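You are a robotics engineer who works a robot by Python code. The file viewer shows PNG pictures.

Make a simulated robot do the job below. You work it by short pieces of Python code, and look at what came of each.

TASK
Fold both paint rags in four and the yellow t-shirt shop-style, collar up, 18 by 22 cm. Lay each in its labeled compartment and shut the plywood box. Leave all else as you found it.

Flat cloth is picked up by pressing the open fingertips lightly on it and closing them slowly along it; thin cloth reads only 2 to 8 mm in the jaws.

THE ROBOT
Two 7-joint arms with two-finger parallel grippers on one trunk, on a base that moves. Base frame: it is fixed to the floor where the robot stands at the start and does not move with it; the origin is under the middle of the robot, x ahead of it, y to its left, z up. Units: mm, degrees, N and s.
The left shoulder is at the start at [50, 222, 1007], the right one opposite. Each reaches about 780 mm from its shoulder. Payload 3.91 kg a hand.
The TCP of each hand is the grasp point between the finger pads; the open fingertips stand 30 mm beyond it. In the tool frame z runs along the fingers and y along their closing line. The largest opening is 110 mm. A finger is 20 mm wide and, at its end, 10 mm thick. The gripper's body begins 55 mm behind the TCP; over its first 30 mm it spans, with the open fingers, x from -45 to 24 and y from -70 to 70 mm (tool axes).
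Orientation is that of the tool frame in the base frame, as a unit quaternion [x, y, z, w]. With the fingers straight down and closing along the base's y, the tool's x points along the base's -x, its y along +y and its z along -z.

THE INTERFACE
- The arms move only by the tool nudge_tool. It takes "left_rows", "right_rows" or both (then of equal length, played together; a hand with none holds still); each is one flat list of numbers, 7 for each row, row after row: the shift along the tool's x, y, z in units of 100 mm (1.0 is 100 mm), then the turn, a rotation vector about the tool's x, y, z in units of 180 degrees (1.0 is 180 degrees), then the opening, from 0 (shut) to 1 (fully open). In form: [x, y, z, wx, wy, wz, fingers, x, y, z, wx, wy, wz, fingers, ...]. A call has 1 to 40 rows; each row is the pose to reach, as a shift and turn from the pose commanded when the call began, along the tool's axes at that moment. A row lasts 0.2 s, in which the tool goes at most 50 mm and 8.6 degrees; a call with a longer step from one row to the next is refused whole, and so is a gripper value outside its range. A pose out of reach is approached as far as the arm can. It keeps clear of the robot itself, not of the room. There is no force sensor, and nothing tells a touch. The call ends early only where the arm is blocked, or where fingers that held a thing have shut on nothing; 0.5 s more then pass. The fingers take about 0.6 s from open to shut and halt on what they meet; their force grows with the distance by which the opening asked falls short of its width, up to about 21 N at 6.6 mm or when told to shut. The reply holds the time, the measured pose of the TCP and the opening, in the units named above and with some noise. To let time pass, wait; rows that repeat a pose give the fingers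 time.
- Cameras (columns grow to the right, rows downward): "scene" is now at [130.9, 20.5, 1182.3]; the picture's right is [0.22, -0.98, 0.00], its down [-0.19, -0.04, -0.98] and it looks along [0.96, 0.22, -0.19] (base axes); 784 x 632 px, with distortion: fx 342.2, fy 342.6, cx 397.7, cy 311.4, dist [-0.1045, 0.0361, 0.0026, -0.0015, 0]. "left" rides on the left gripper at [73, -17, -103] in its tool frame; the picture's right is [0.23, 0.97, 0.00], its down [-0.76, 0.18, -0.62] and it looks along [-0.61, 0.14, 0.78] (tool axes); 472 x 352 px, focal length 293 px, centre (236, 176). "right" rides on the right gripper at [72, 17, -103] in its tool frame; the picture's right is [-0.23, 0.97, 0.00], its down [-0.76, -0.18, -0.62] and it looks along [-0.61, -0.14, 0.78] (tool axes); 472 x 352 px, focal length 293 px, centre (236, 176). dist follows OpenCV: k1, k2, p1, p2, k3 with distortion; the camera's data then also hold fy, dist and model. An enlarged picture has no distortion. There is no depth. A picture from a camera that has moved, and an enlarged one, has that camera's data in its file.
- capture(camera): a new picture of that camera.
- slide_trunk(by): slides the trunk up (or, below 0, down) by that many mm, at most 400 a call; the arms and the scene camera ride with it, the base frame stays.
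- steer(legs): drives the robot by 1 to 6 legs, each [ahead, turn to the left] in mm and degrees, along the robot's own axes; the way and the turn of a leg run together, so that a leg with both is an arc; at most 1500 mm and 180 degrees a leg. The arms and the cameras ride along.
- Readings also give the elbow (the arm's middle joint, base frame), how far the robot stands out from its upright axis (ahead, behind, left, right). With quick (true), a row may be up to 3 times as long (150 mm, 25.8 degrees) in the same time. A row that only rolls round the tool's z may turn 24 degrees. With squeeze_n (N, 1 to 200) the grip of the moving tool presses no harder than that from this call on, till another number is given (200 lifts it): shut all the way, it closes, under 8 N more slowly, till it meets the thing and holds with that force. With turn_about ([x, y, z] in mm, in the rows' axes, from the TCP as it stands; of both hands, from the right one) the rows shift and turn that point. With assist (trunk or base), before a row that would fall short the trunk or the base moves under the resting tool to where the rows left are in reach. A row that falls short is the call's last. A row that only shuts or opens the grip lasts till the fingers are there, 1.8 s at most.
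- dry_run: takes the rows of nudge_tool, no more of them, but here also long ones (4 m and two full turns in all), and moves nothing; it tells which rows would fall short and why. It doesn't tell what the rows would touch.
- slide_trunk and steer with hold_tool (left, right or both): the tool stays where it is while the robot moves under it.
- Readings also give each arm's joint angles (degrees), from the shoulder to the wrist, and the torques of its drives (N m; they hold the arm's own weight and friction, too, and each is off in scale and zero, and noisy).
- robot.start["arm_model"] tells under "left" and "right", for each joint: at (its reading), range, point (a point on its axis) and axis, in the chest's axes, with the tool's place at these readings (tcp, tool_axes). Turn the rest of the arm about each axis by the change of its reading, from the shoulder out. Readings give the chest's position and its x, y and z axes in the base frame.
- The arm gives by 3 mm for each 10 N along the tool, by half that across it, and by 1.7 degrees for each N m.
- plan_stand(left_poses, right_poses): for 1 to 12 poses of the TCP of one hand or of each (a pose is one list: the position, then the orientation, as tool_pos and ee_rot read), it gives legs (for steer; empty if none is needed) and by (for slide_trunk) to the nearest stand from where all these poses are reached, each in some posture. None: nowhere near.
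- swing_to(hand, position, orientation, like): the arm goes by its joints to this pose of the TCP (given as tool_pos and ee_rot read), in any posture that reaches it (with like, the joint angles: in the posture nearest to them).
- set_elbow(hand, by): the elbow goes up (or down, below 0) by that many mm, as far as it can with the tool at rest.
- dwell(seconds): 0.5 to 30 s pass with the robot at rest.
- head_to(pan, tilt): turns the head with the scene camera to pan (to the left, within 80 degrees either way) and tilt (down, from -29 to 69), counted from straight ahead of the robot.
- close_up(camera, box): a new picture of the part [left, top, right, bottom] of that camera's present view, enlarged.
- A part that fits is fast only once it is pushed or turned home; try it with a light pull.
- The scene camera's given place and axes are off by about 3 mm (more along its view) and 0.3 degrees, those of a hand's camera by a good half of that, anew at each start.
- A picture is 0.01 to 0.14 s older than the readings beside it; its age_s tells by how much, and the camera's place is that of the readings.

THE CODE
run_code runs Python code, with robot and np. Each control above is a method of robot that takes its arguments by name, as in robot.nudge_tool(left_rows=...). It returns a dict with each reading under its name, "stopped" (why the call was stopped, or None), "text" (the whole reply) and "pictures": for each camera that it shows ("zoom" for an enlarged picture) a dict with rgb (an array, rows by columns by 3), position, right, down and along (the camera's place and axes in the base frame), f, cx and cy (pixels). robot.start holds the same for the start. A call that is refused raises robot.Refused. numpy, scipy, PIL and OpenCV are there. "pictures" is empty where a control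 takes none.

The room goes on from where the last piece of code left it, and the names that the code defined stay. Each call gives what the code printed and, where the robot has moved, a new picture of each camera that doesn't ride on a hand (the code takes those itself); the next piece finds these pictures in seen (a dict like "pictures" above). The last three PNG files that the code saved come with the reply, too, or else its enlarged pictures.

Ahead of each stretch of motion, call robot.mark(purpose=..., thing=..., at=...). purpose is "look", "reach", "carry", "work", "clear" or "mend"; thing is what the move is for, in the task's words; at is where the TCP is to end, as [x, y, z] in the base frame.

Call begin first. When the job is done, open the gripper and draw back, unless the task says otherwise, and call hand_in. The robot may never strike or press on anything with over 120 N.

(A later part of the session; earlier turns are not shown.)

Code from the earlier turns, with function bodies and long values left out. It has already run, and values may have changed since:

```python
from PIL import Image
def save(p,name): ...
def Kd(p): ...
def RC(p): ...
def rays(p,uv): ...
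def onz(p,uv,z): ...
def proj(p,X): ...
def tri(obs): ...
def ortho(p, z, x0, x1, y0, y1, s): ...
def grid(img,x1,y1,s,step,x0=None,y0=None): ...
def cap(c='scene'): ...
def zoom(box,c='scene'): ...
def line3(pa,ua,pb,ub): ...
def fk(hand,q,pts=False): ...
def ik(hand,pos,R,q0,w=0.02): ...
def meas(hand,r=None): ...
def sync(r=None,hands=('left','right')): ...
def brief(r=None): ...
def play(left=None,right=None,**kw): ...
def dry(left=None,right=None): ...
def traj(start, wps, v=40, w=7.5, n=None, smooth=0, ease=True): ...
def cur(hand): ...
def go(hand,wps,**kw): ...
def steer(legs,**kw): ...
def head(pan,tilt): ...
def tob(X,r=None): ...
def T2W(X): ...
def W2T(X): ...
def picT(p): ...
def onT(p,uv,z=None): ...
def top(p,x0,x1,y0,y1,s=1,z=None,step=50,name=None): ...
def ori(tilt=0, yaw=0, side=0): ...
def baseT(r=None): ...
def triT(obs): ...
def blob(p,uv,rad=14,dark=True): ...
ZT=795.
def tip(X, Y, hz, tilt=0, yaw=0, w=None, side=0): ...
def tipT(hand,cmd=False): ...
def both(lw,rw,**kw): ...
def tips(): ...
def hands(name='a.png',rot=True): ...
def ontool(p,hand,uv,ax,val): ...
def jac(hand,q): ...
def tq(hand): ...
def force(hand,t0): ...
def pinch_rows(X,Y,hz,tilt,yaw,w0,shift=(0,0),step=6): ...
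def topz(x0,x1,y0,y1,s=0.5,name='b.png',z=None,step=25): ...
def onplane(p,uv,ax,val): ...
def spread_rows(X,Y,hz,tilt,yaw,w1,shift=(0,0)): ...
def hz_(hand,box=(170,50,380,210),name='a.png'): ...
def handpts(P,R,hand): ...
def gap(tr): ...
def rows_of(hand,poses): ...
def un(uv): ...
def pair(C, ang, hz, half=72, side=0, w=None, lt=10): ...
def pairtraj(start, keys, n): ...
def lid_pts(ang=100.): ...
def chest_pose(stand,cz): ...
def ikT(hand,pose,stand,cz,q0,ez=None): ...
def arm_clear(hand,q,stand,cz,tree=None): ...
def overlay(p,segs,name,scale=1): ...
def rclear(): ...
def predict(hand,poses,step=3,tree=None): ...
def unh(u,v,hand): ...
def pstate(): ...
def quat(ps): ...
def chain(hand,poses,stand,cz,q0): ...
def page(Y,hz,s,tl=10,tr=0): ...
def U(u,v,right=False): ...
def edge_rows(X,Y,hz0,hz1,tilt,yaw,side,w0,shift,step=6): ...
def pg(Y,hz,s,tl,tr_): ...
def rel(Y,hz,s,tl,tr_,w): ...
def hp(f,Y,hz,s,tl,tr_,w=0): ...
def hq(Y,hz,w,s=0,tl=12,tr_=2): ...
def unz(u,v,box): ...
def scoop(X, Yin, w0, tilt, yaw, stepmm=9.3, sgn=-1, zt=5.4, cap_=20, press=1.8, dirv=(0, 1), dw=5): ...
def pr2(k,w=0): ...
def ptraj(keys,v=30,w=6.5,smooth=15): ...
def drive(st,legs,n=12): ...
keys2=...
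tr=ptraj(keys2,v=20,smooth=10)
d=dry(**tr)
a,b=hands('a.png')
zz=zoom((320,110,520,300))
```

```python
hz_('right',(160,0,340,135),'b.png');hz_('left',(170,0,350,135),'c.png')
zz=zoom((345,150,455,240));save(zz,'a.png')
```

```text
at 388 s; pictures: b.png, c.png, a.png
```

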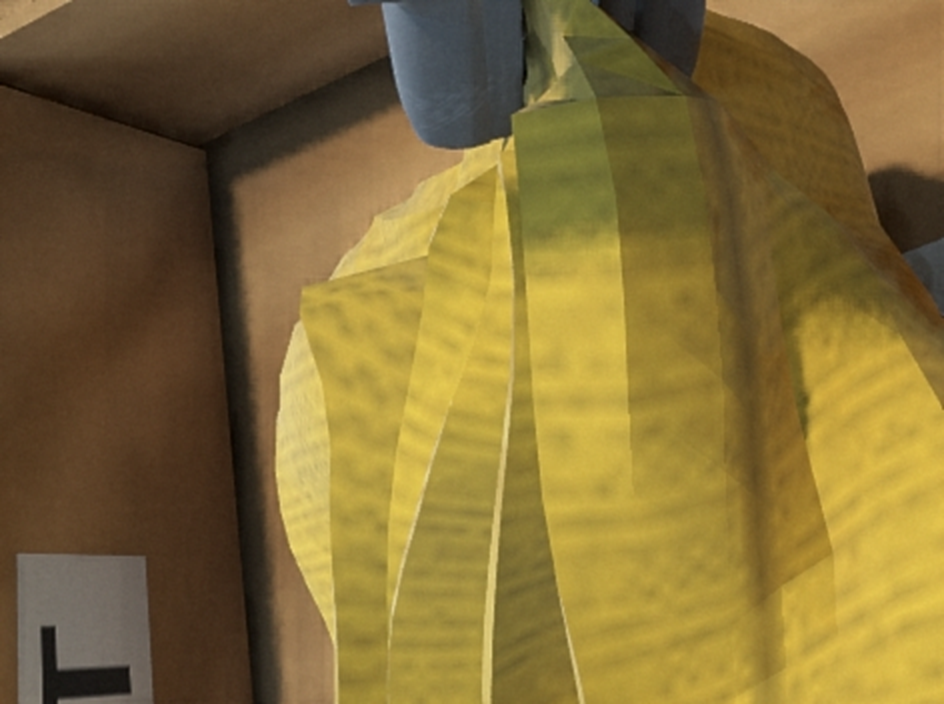

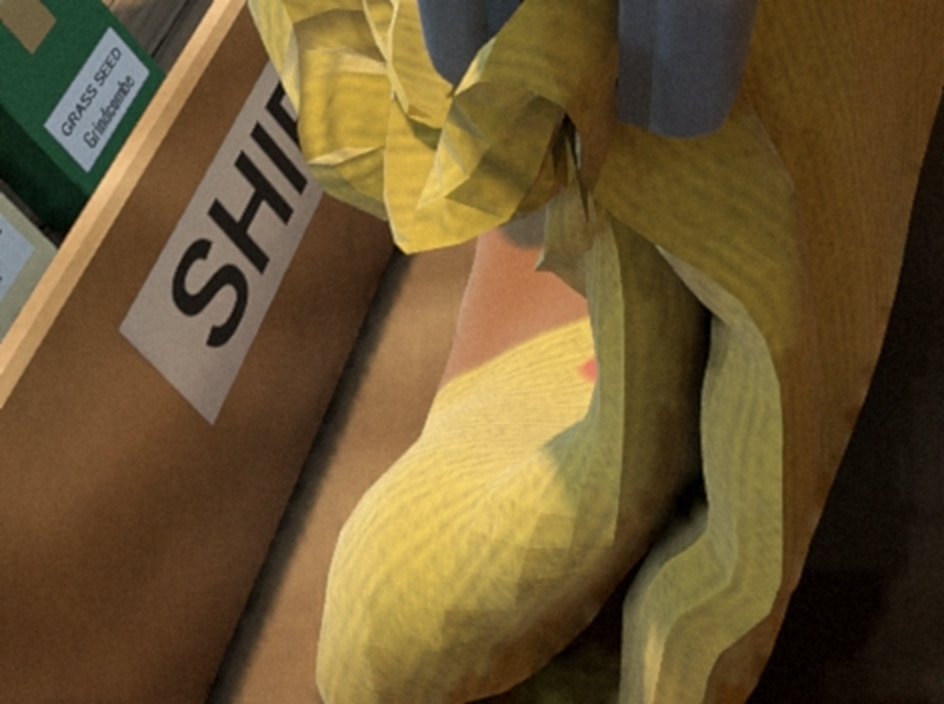

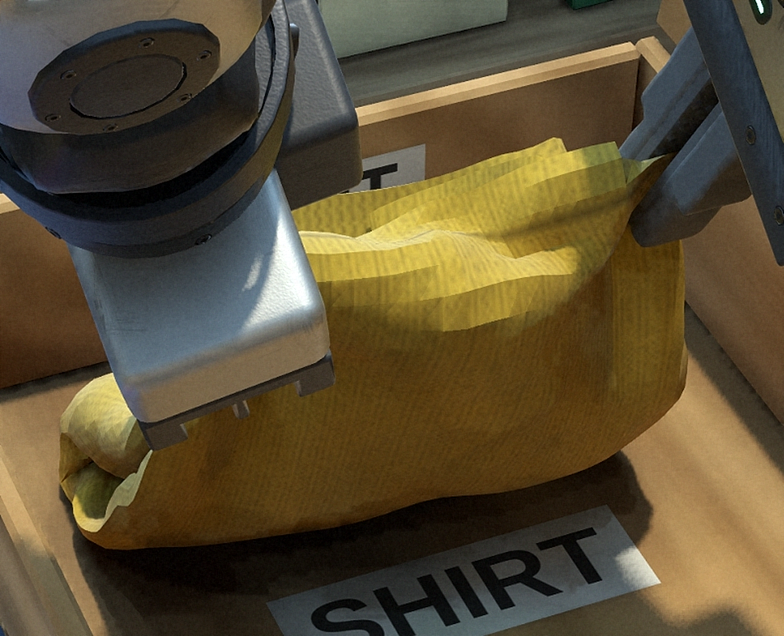

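```python
keys3=[(346,184,90,78,69,18,15,-3),(316,184,90,38,69,11,15,-3)]
tr=ptraj(keys3,v=20,smooth=10);d=dry(**tr);print(d,gap(tr));predict('right',tr['right'],2)
assert 'every row' in d
play(**tr);tips();print(rclear())
a,b=hands('a.png');zz=zoom((330,150,520,310));save(zz,'b.png')
```

```text
every row is in reach [36. 36. 36. 36. 36. 36. 35.]
[377. 113. 942.] 0 [  87.   11. -114.   42.  -73.   42.  -85.] [55. 35. 60. 46.] [   6.   87. 1188.]
[350. 113. 914.] 0 [  86.   10. -115.   42.  -72.   48.  -84.] [54. 34. 59. 44.] [   6.   88. 1182.]
[325. 113. 885.] 0 [  84.   10. -116.   40.  -71.   53.  -85.] [55. 35. 56. 41.] [   6.   92. 1169.]
[310. 113. 862.] 0 [  82.    9. -116.   38.  -70.   55.  -86.] [58. 38. 52. 38.] [   7.   97. 1157.]
[310. 113. 862.] 0 [  82.    9. -116.   38.  -70.   55.  -86.] [58. 38. 52. 38.] [   7.   97. 1157.]
t 392.9 l [315.2 253.6  40.2] d [-0.8  0.6  0.7] w 7.1 | r [315.2 116.2  37.1] d [-0.8  1.2 -0.9] w 5.1
(array([60., 40., 53., 39.]), array([   7.,   99., 1155.]))
at 393 s; pictures: scene, a.png, b.png
```

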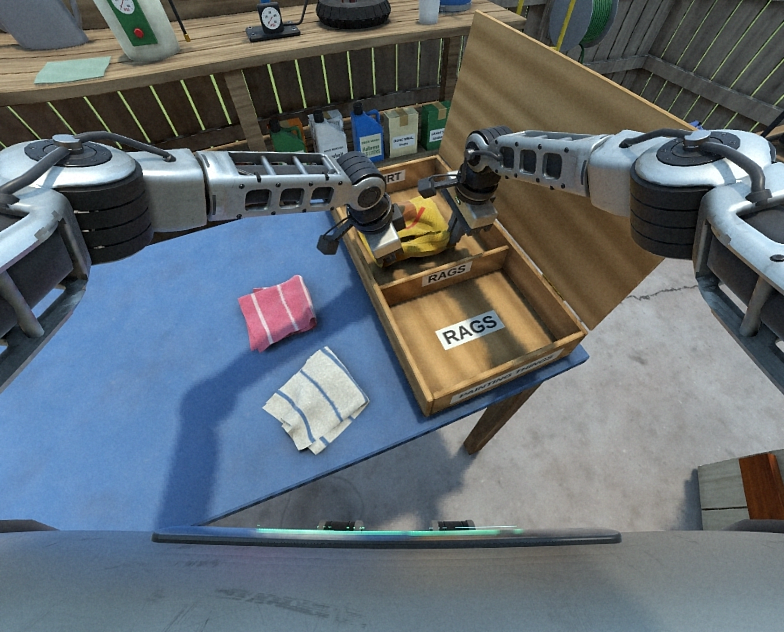

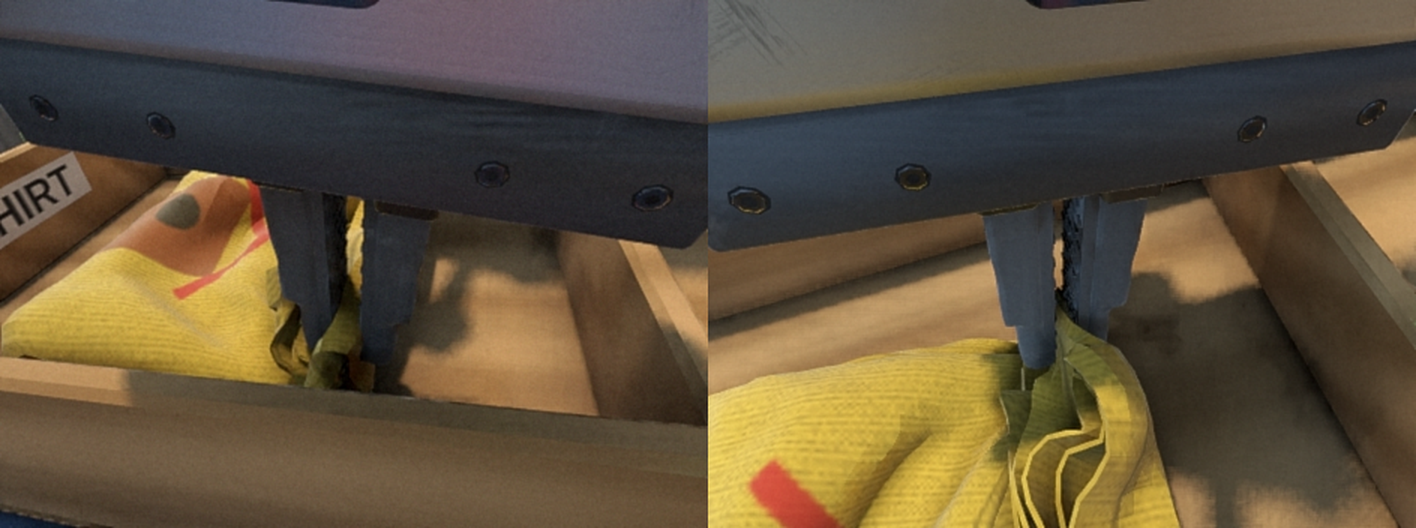

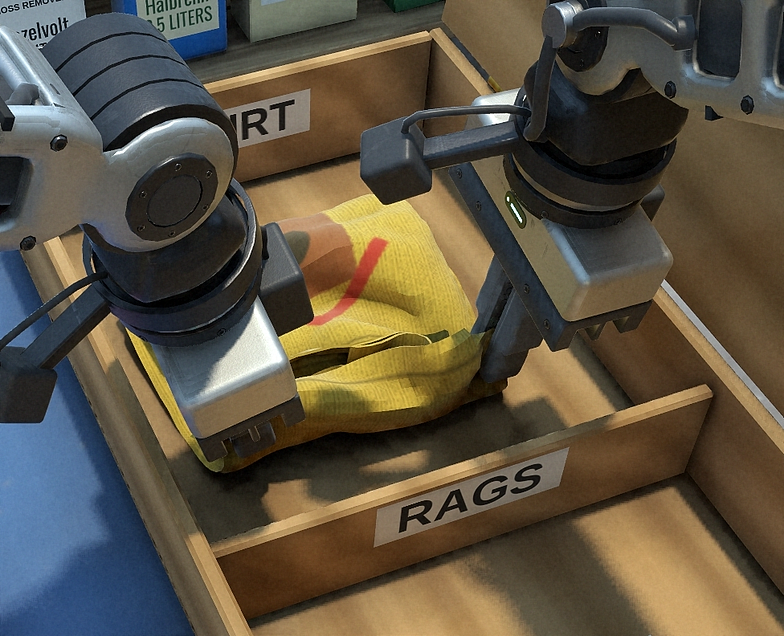

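```python
print(onplane(zz,[[385,197],[412,208],[260,225],[128,335],[210,470],[505,385],[350,432]],2,ZT+28).round())
print(onplane(a,[U(3,325),U(90,255),U(190,172)],2,ZT+28).round())
im=ortho(picT(zz),ZT+28,200,560,20,330,0.45);Image.fromarray(grid(im,560,330,0.45,25)).save('b.png')
hz_('right',(150,0,330,150),'c.png')
```

```text
[[463. 110.  28.]
 [447. 100.  28.]
 [468. 188.  28.]
 [410. 288.  28.]
 [303. 282.  28.]
 [299. 117.  28.]
 [299. 206.  28.]]
[[487. 248.  28.]
 [487. 190.  28.]
 [489.  75.  28.]]
at 393 s; pictures: b.png, c.png
```

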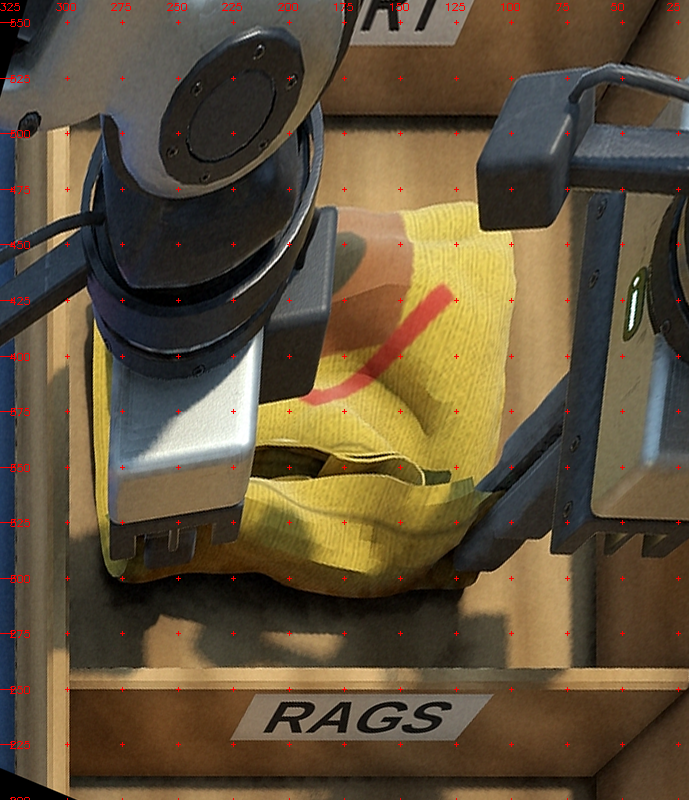

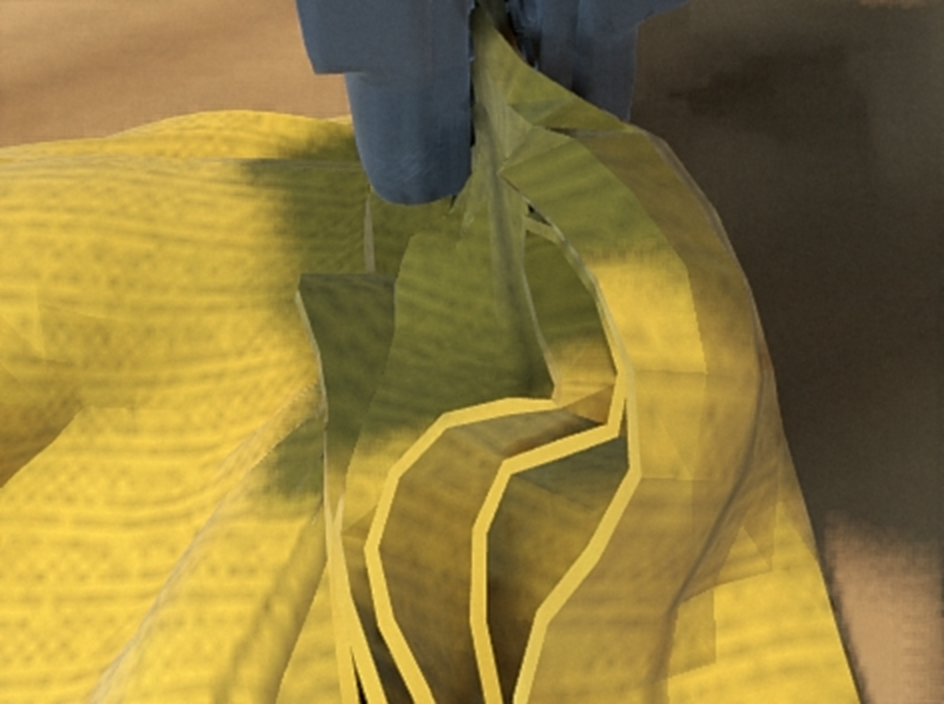

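```python
a,b=hands('a.png')
print(onplane(a,[U(618,240),U(705,388)],2,861).round(1),onplane(a,[U(560,235),U(598,412)],2,807).round(1))
print(onplane(b,[U(1278,168,1),U(1414,352,1)],2,861).round(1),onplane(b,[U(1205,182,1),U(1405,520,1)],2,807).round(1))
print(onplane(a,[U(0,358),U(700,420)],2,870).round(1))
```

```text
[[234.  230.5  66. ]
 [231.2 286.5  66. ]] [[230.7 140.   12. ]
 [234.9 252.6  12. ]]
[[235.   95.2  66. ]
 [235.  158.   66. ]] [[233.5  48.7  12. ]
 [233.1 190.6  12. ]]
[[392.5 302.9  75. ]
 [239.7 301.6  75. ]]
at 393 s; pictures: a.png
```

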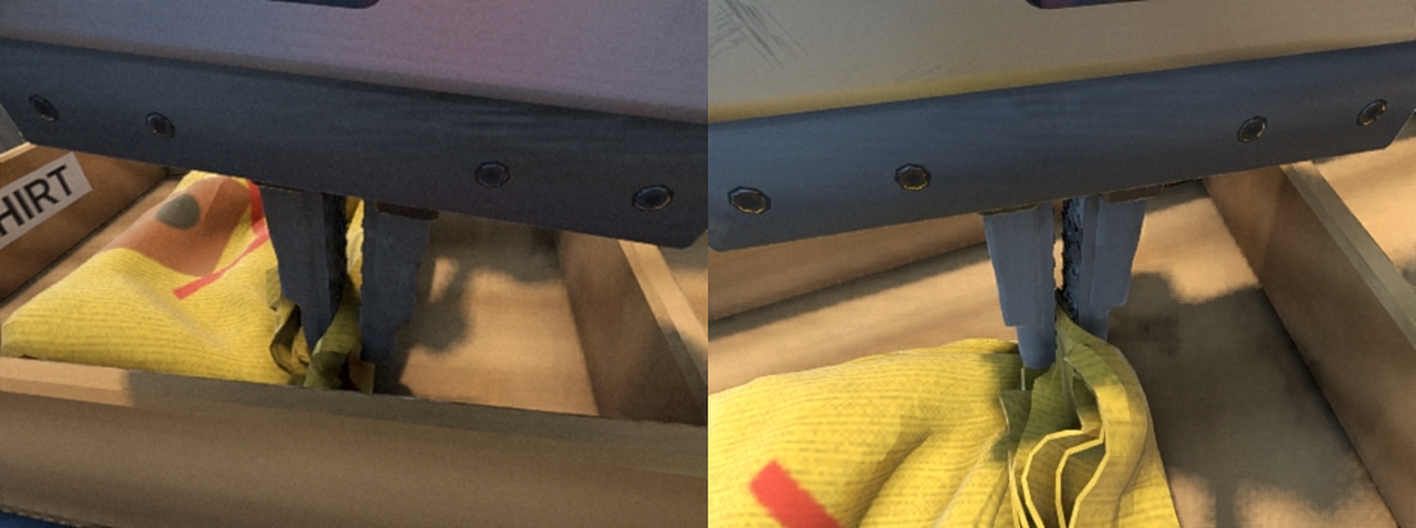

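```python
ks=[((310,184,90,32,69,10,15,-3),0),((304,184,90,30,69,8,15,-3),15),((294,184,90,29,69,6,15,-3),24),((285,184,90,28,69,4,15,-3),28),((280,184,90,28,69,3,15,-3),29),((279,184,90,38,69,3,15,-3),29),((280,184,90,62,69,3,15,-3),29),((284,184,90,92,69,3,15,-3),30),((290,190,90,122,71,4,15,-3),32),((292,196,90,140,73,4,15,-3),34)]
P=[pr2(k,w_) for k,w_ in ks];tr=dict(left=[x[0] for x in P],right=[x[1] for x in P])
d=dry(**tr);print(d,gap(tr));predict('right',tr['right'],1)
```

```text
every row is in reach [35. 35. 35. 35. 35. 35. 35. 35. 39. 43.]
[305. 113. 857.] 0 [  81.    9. -116.   39.  -71.   56.  -86.] [56. 36. 51. 37.] [   5.   96. 1154.]
[300. 113. 855.] 0 [  81.    8. -116.   37.  -71.   58.  -86.] [59. 39. 51. 37.] [   7.   99. 1153.]
[291. 113. 854.] 0 [  81.    9. -116.   39.  -71.   60.  -85.] [56. 36. 51. 37.] [   5.   95. 1155.]
[283. 113. 853.] 0 [  81.    9. -117.   40.  -70.   61.  -85.] [54. 34. 51. 37.] [   4.   93. 1156.]
[278. 113. 853.] 0 [  82.   10. -117.   41.  -70.   62.  -85.] [53. 33. 51. 38.] [   4.   92. 1157.]
[277. 113. 863.] 0 [  83.   11. -117.   43.  -70.   63.  -83.] [49. 29. 53. 39.] [   2.   86. 1165.]
[278. 113. 887.] 0 [  86.   12. -117.   46.  -70.   64.  -82.] [46. 26. 52. 43.] [   0.   79. 1181.]
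[282. 113. 917.] 0 [  89.   13. -116.   48.  -69.   67.  -81.] [50. 30. 54. 49.] [  -0.   76. 1197.]
[288. 117. 947.] 0 [  93.   13. -115.   50.  -69.   69.  -80.] [57. 37. 60. 58.] [  -1.   74. 1214.]
[290. 121. 965.] 0 [  94.   13. -115.   51.  -69.   70.  -79.] [63. 43. 67. 65.] [  -1.   75. 1224.]
[290. 121. 965.] 0 [  94.   13. -115.   51.  -69.   70.  -79.] [63. 43. 67. 65.] [  -1.   75. 1224.]
at 393 s; pictures: scene
```

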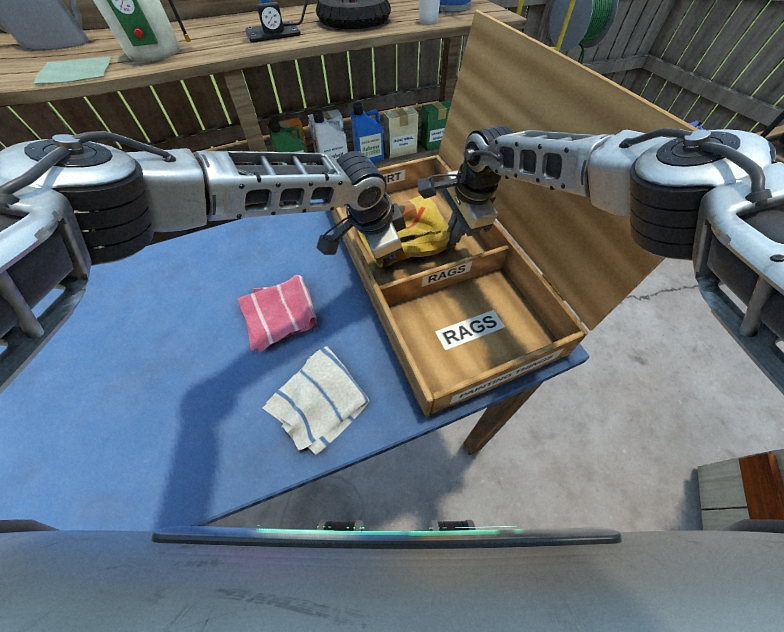

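```python
tr['left'][-2]=tip(285,272,124,15,-90,32,4);tr['left'][-1]=tip(278,305,145,13,-88,34,4)
tr['left']+= [tip(268,345,155,10,-84,36,4),tip(260,380,160,8,-80,38,4),tip(257,394,160,8,-78,38,4)]
d=dry(**tr);print(d);assert 'every row' in d
robot.mark(purpose='clear',thing='yellow t-shirt',at=[float(v) for v in tr['right'][-1][0]])
play(**tr);tips();print(rclear())
a,b=hands('a.png');zz=zoom((330,150,520,310));save(zz,'c.png')
im=ortho(picT(zz),ZT+28,200,560,20,330,0.45);Image.fromarray(grid(im,560,330,0.45,25)).save('b.png')
```

```text
every row is in reach
t 396.2 l [256.  394.3 160.7] d [-1.   0.3  0.7] w 38.1 | r [291.1 123.1 139.6] d [-0.9  0.1 -0.4] w 34.0
(array([66., 46., 69., 66.]), array([   1.,   78., 1225.]))
at 396 s; pictures: scene, a.png, c.png, b.png
```

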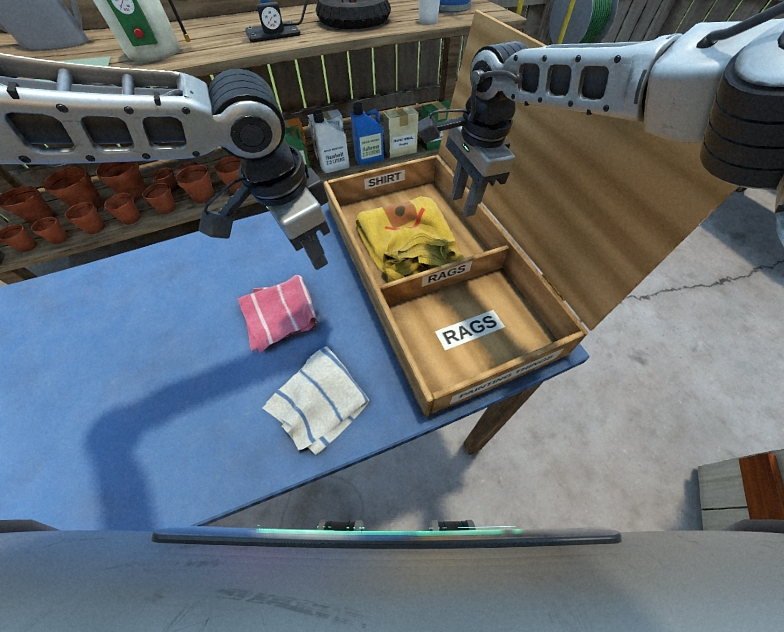

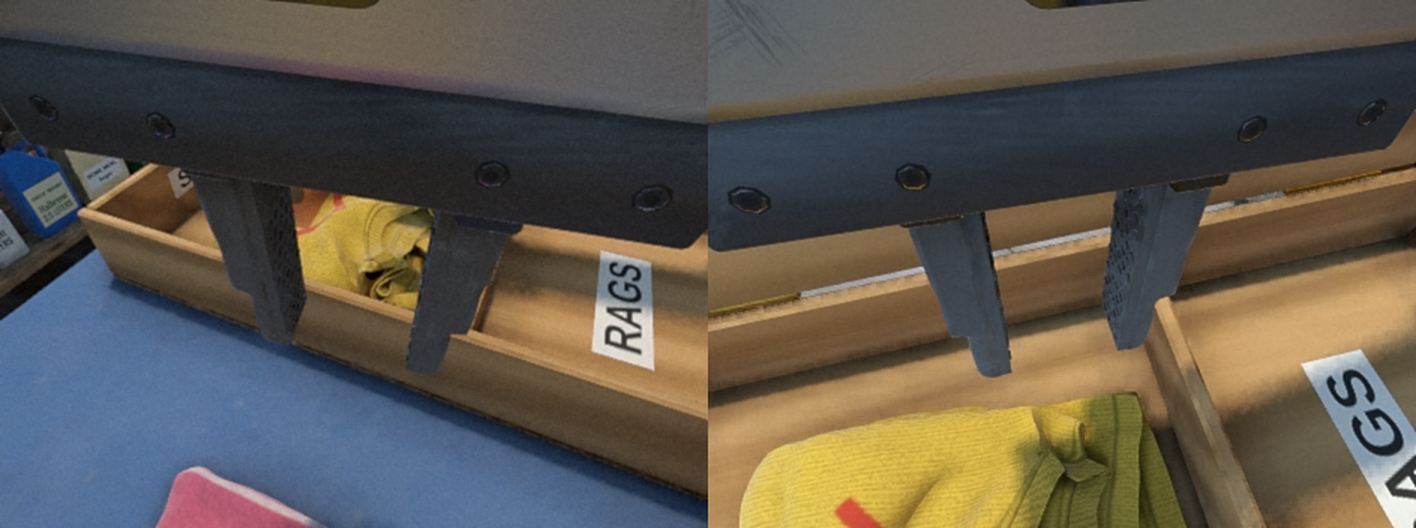

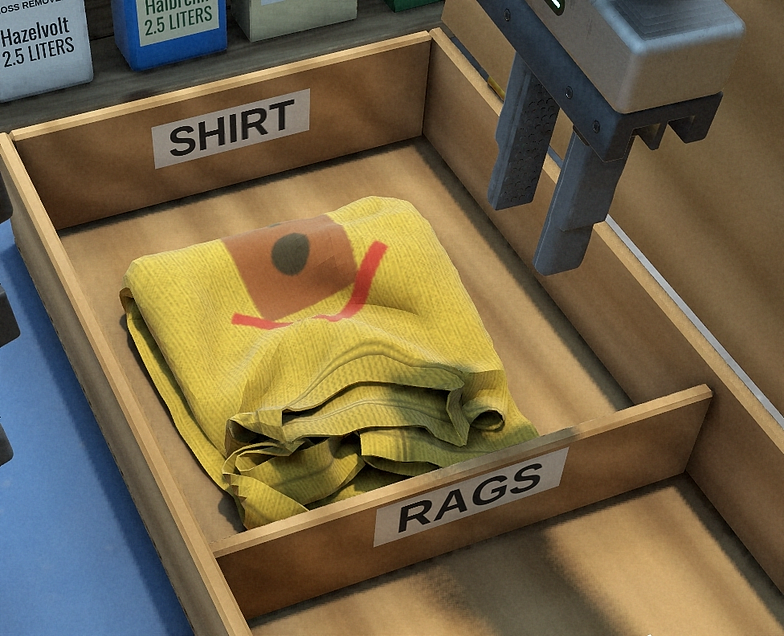

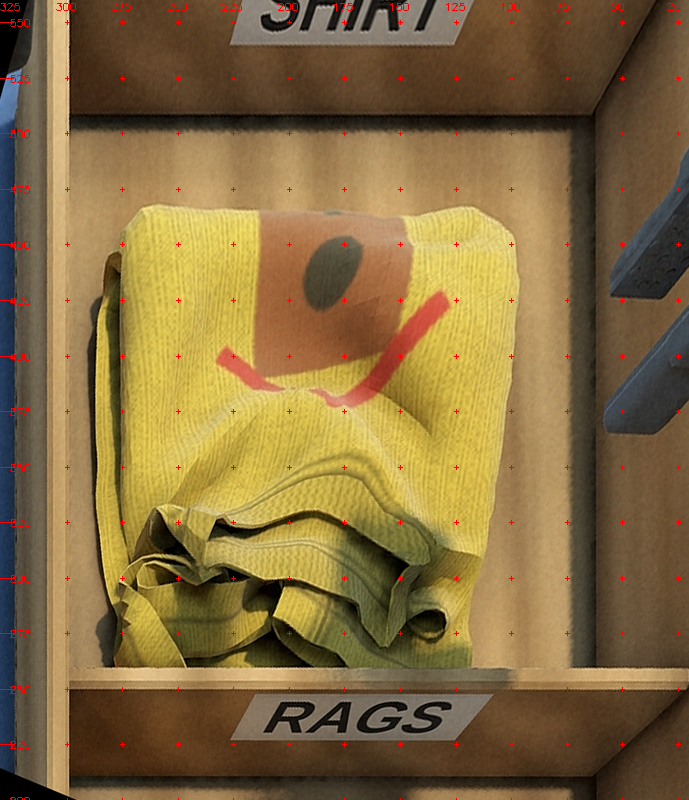

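```python
z1=zoom((372,222,468,292));im=Image.fromarray(np.asarray(z1['rgb']).astype(np.uint8));im.resize((im.width*3//2,im.height*3//2),Image.LANCZOS).save('a.png')
zr=hz_('right',(140,0,330,120),'b.png');zl=hz_('left',(160,130,290,230),'c.png')
print(np.asarray(z1['rgb']).shape,np.asarray(zr['rgb']).shape,np.asarray(zl['rgb']).shape)
```

```text
(636, 784, 3) (352, 472, 3) (352, 472, 3)
at 396 s; pictures: a.png, b.png, c.png
```

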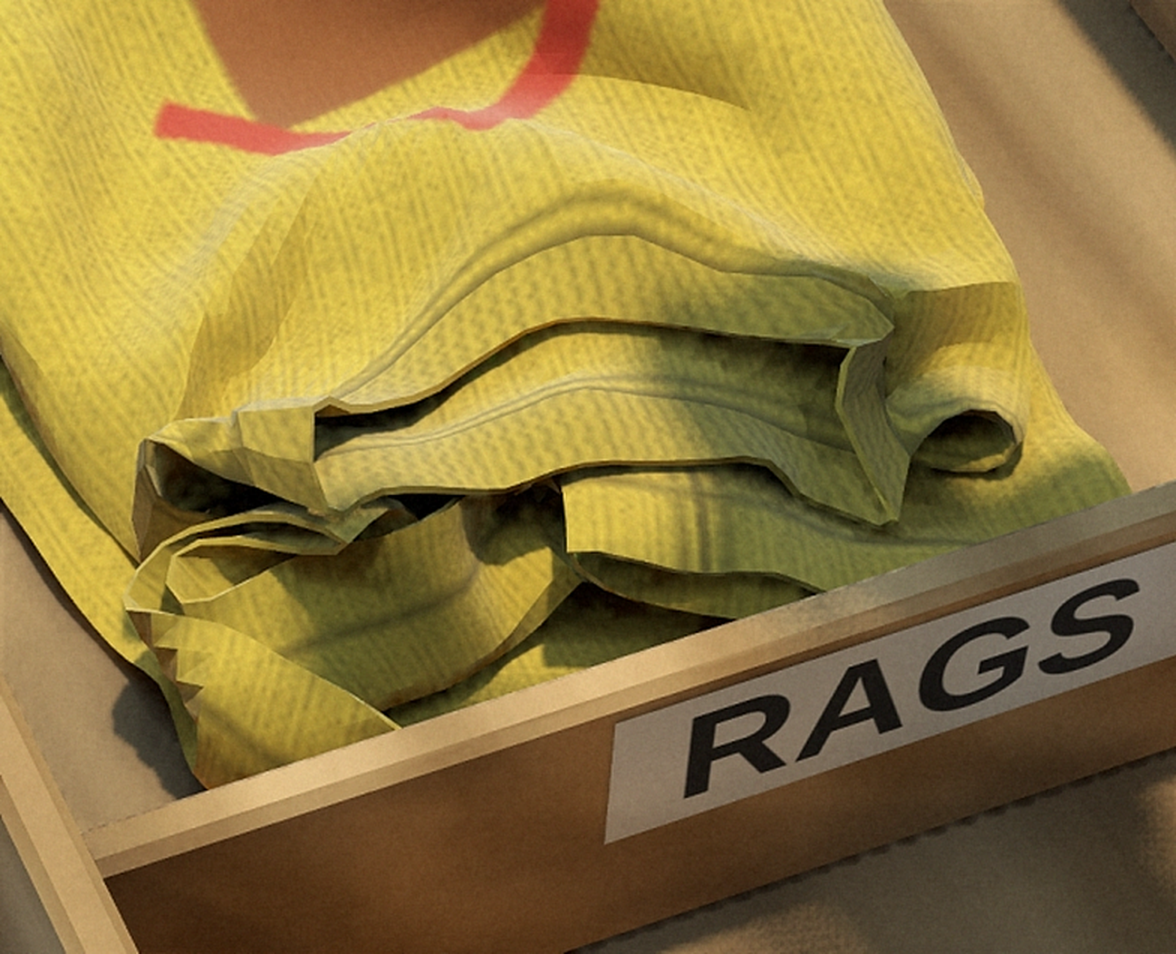

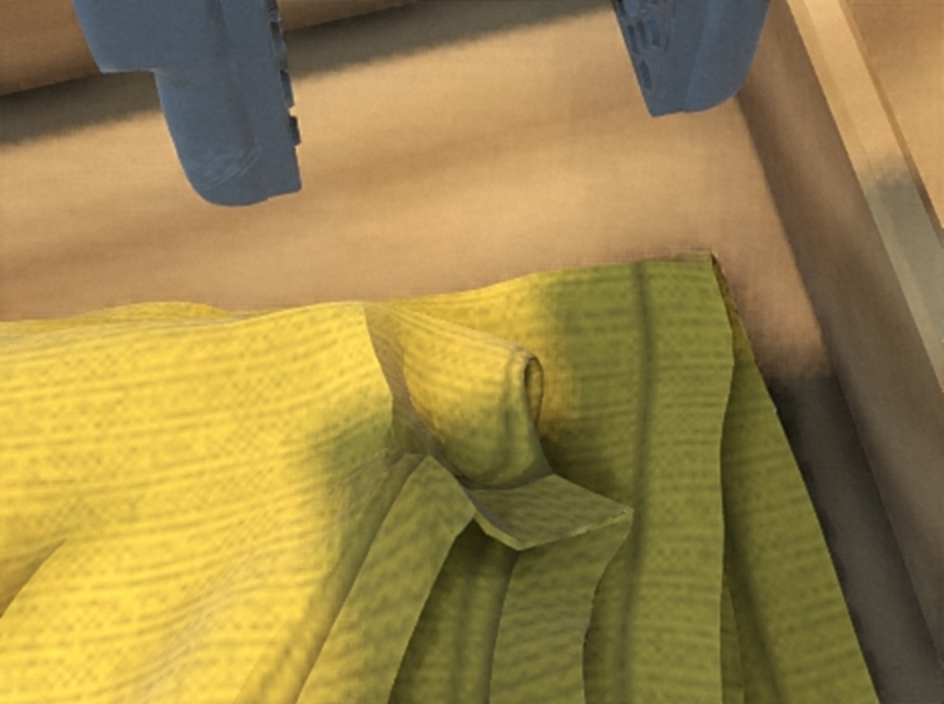

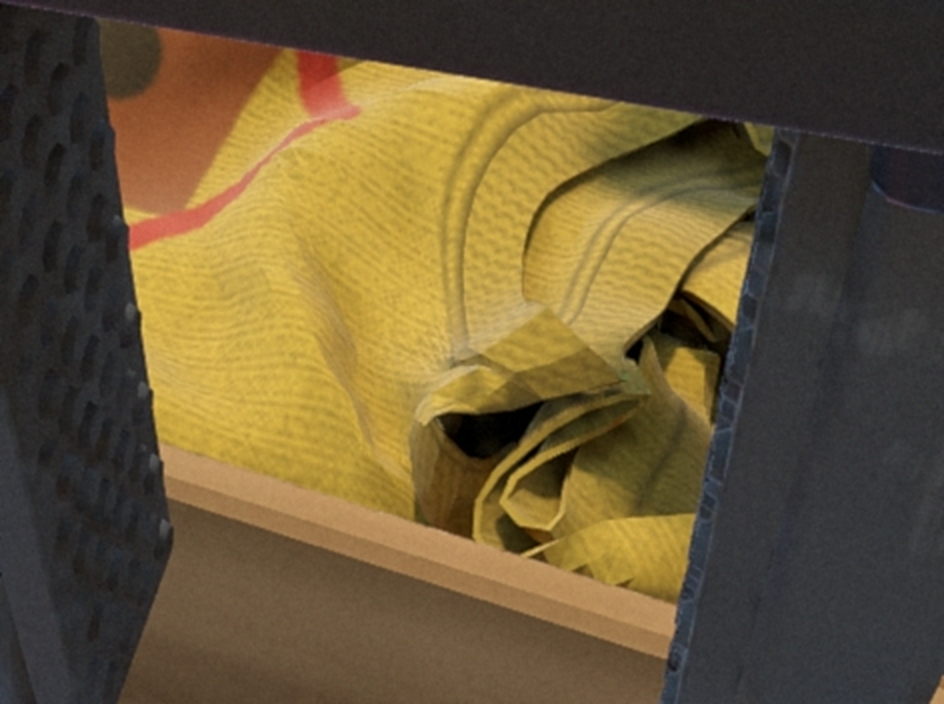

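```python
H=lambda u,v:[471.25-u/2,351.25-v/2]
S=lambda u,v:[u/1.5,v/1.5]
def T3(n,obs):
    X,e=triT(obs);print(n,(X-[0,0,ZT]).round(),e)
T3('r shoulder corner',[(zr,H(527,352)),(z1,S(985,412))])
T3('r collar tip',[(zr,H(630,513)),(z1,S(890,522))])
T3('r collar base',[(zr,H(553,476)),(z1,S(908,452))])
T3('r collar front kink',[(zr,H(475,517)),(z1,S(892,330))])
T3('r side crease',[(zr,H(365,303)),(z1,S(1018,283))])
T3('l collar tip',[(zl,H(635,385)),(z1,S(335,512))])
T3('l collar front',[(zl,H(548,306)),(z1,S(312,410))])
T3('l shoulder corner',[(zl,H(420,418)),(z1,S(147,442))])
T3('l hem curl low',[(zl,H(545,530)),(z1,S(182,600))])
T3('l hem curl end',[(zl,H(645,396)),(z1,S(345,545))])
T3('roof apex',[(zl,H(355,112)),(z1,S(490,122))])
T3('r flap corner',[(zl,H(683,292)),(z1,S(562,488))])
print(onplane(zr,[H(713,253),H(875,700),H(720,700)],2,ZT+17).round())
```

```text
r shoulder corner [288. 125.  22.] [3.6, 3.6]
r collar tip [277. 150.  16.] [1.2, 1.2]
r collar base [288. 142.  19.] [0.9, 0.9]
r collar front kink [300. 144.  36.] [2.5, 2.5]
r side crease [313. 108.  22.] [1.4, 1.4]
l collar tip [286. 246.  53.] [2.2, 2.2]
l collar front [302. 243.  61.] [3.5, 3.5]
l shoulder corner [314. 265.  51.] [3.7, 3.7]
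l hem curl low [292. 268.  38.] [3.1, 3.1]
l hem curl end [284. 244.  49.] [3.4, 3.4]
roof apex [365. 185.  44.] [2.9, 2.9]
r flap corner [291. 204.  38.] [3.0, 3.0]
[[250. 111.  17.]
 [248. 182.  17.]
 [271. 177.  17.]]
at 396 s; pictures: none, as the robot has not moved
```

```python
lw=[tip(320,300,125,11,-88,0,10),tip(352,253,75,10,-90,0,12),tip(350,252,30,9,-90,0,12)]
L_=traj(cur('left'),lw,v=32,smooth=15)
L_+=traj(L_[-1],[tip(335,253,26.5,9,-90,0,10),tip(300,258,26.5,9,-90,0,6),tip(268,262,25,9,-90,0,2)],v=11,ease=False)
L_+=traj(L_[-1],[tip(267,263,70,9,-90,0,2),tip(266,275,110,10,-90,0,2),tip(262,340,135,10,-86,0,3)],v=28,smooth=12)
R_=[cur('right')]*len(L_)
d=dry(left=L_);print(d,gap(dict(left=L_,right=R_)))
```

```text
every row is in reach [141. 118.  97.  78.  60.  49.  38.  39.  41.  41.  40.  40.  41.  43.  45.  48.  51.  50.  47.  49.  52.  74.  97. 106.]
at 396 s; pictures: scene
```

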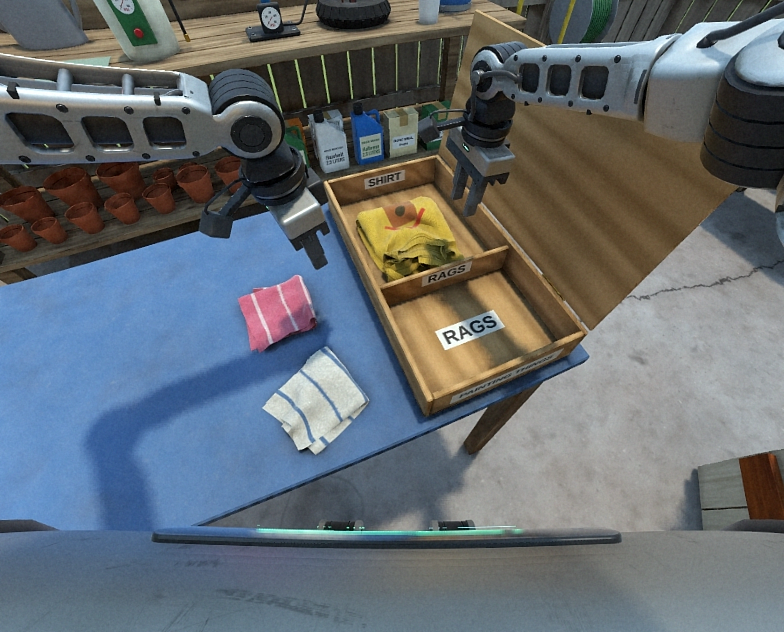

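```python
robot.mark(purpose='mend',thing='yellow t-shirt',at=[float(v) for v in tip(268,262,25,9,-90,0,2)[0]])
play(left=L_);tips()
zz=zoom((330,150,520,310));save(zz,'c.png')
im=ortho(picT(zz),ZT+28,200,560,20,330,0.45);Image.fromarray(grid(im,560,330,0.45,25)).save('b.png')
a,b=hands('a.png')
```

```text
t 401.9 l [261.3 340.4 135.2] d [-0.7  0.4  0.2] w 0.0 | r [291.3 123.2 139.5] d [-0.7  0.2 -0.5] w 34.0
at 402 s; pictures: scene, c.png, b.png, a.png
```

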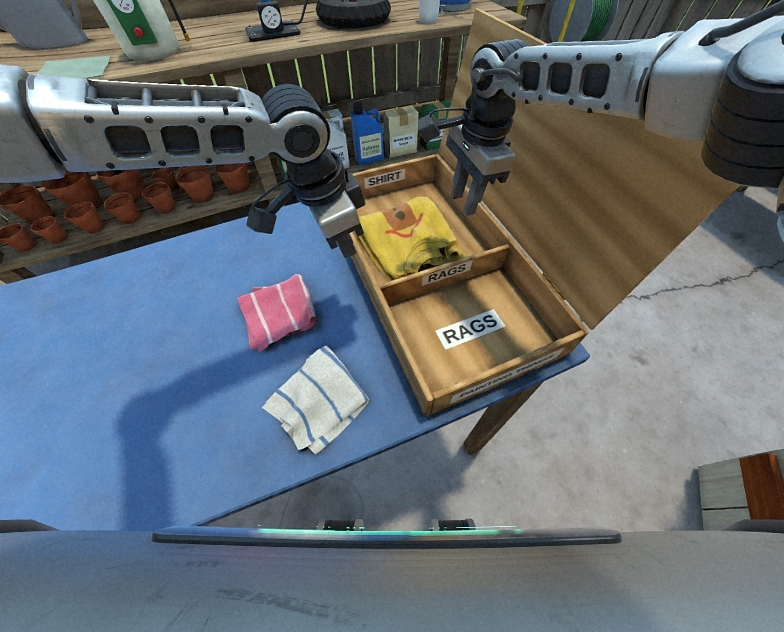

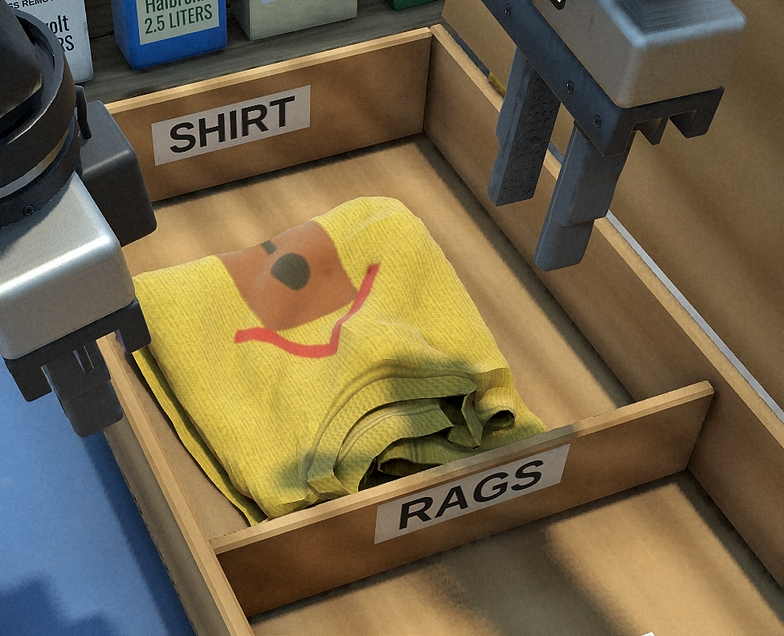

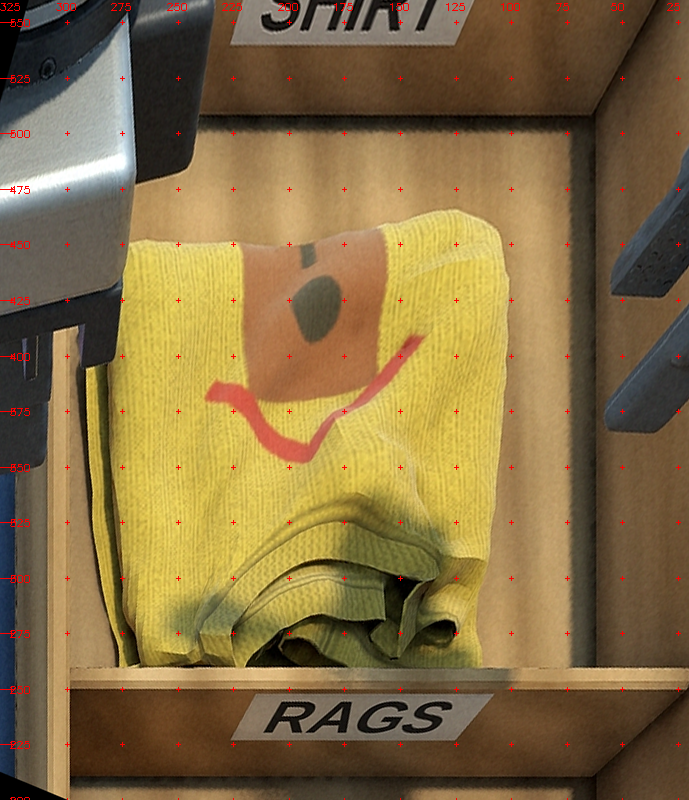

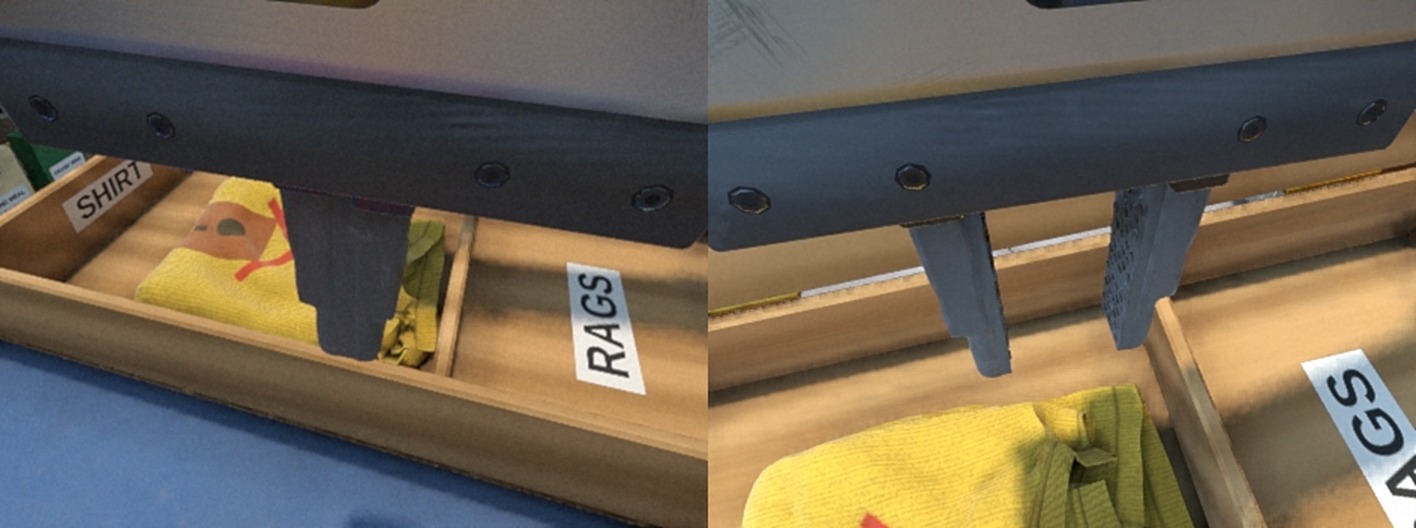

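```python
zl=hz_('left',(155,85,255,215),'a.png');zr=hz_('right',(140,0,330,120),'b.png')
z1=zoom((372,222,468,292));im=Image.fromarray(np.asarray(z1['rgb']).astype(np.uint8));im.resize((im.width*3//2,im.height*3//2),Image.LANCZOS).save('c.png')
```

```text
at 402 s; pictures: a.png, b.png, c.png
```

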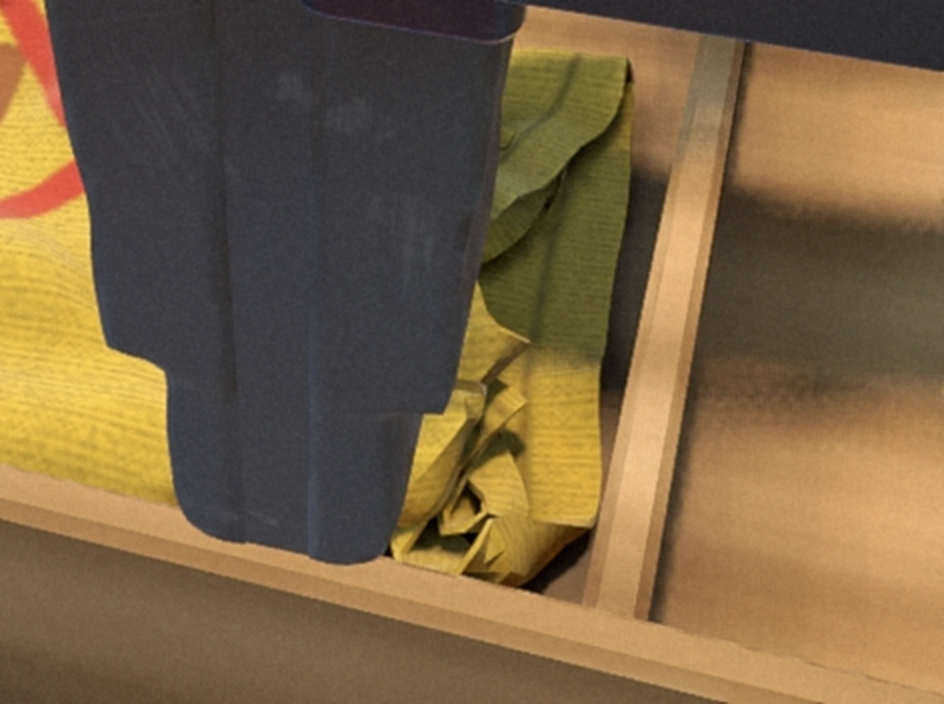

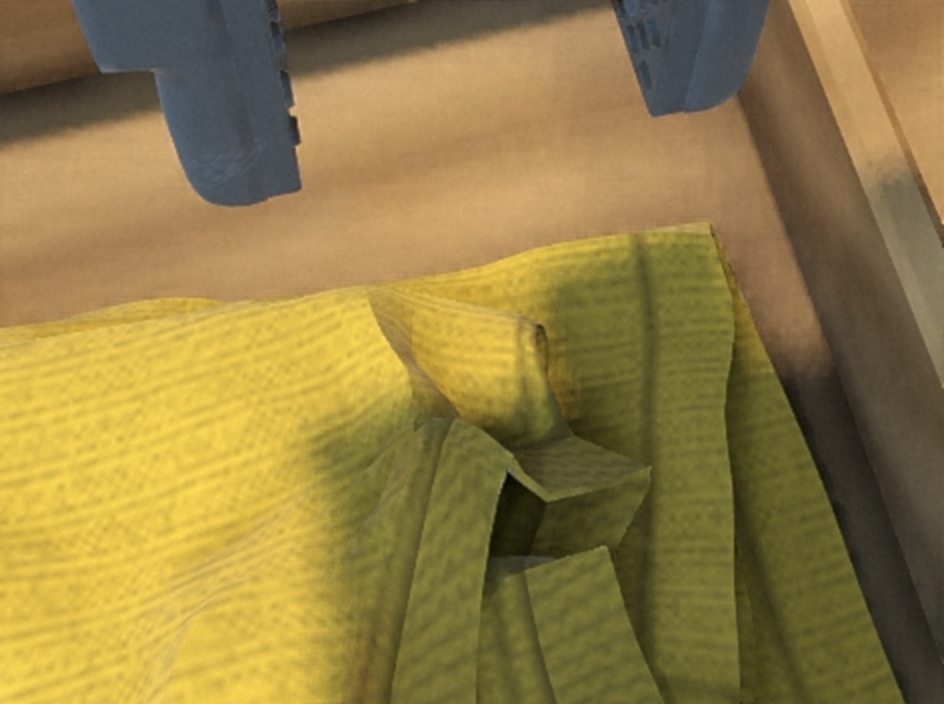

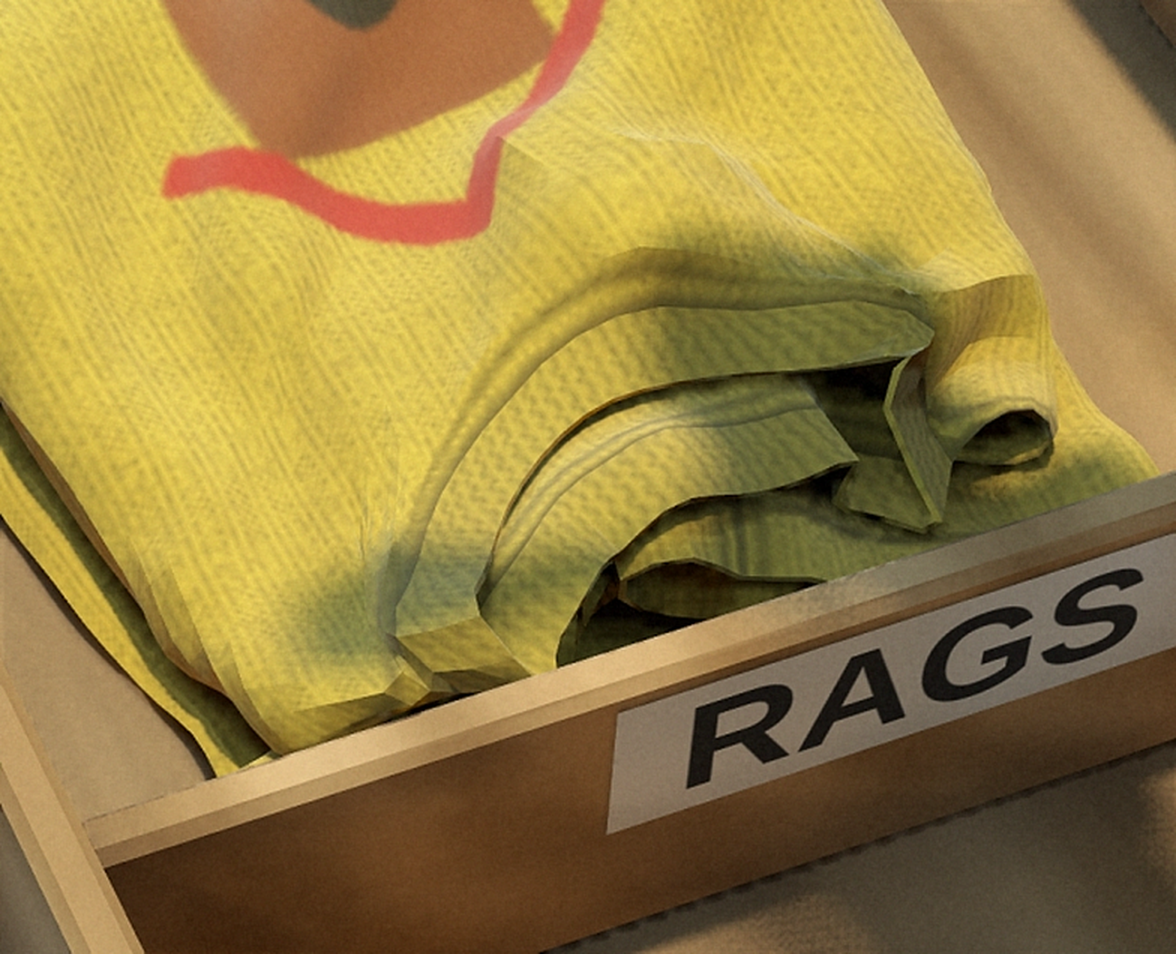

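```python
rw=[tip(318,130,80,0,-90,0,11),tip(326,132,30,0,-90,0,13)]
R_=traj(cur('right'),rw,v=28,smooth=12)
R_+=traj(R_[-1],[tip(318,131,23.5,0,-90,0,12),tip(283,120,22.5,0,-90,0,3)],v=10,ease=False)
R_+=traj(R_[-1],[tip(282,120,60,0,-90,0,2),tip(288,128,135,0,-90,0,2)],v=26,smooth=10)
L_=[cur('left')]*len(R_)
d=dry(right=R_);print(d,gap(dict(left=L_,right=R_)).min());predict('right',R_,2)
```

```text
every row is in reach 88.0
[294. 123. 954.] 0 [  94.   13. -117.   50.  -68.   67.  -79.] [62. 42. 67. 65.] [   1.   78. 1220.]
[310. 129. 910.] 0 [  90.   10. -119.   48.  -72.   58.  -77.] [60. 40. 67. 64.] [   7.   89. 1196.]
[318. 132. 864.] 0 [  83.    7. -119.   41.  -74.   53.  -79.] [67. 47. 74. 59.] [  12.  106. 1163.]
[313. 131. 849.] 0 [  82.    6. -120.   40.  -74.   52.  -79.] [67. 47. 74. 55.] [  11.  107. 1154.]
[297. 126. 848.] 0 [  82.    7. -120.   41.  -72.   57.  -80.] [64. 44. 71. 51.] [  10.  104. 1156.]
[281. 120. 847.] 0 [  82.    8. -120.   40.  -71.   61.  -82.] [62. 42. 67. 46.] [   9.  101. 1156.]
[281. 120. 882.] 0 [  87.    9. -120.   45.  -71.   65.  -80.] [58. 38. 65. 53.] [   8.   92. 1180.]
[284. 125. 928.] 0 [  92.   11. -119.   49.  -70.   68.  -78.] [63. 43. 69. 65.] [   6.   86. 1208.]
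[287. 128. 960.] 0 [  95.   11. -118.   50.  -69.   71.  -77.] [72. 52. 77. 74.] [   5.   86. 1225.]
[287. 128. 960.] 0 [  95.   11. -118.   50.  -69.   71.  -77.] [72. 52. 77. 74.] [   5.   86. 1225.]
at 402 s; pictures: scene
```

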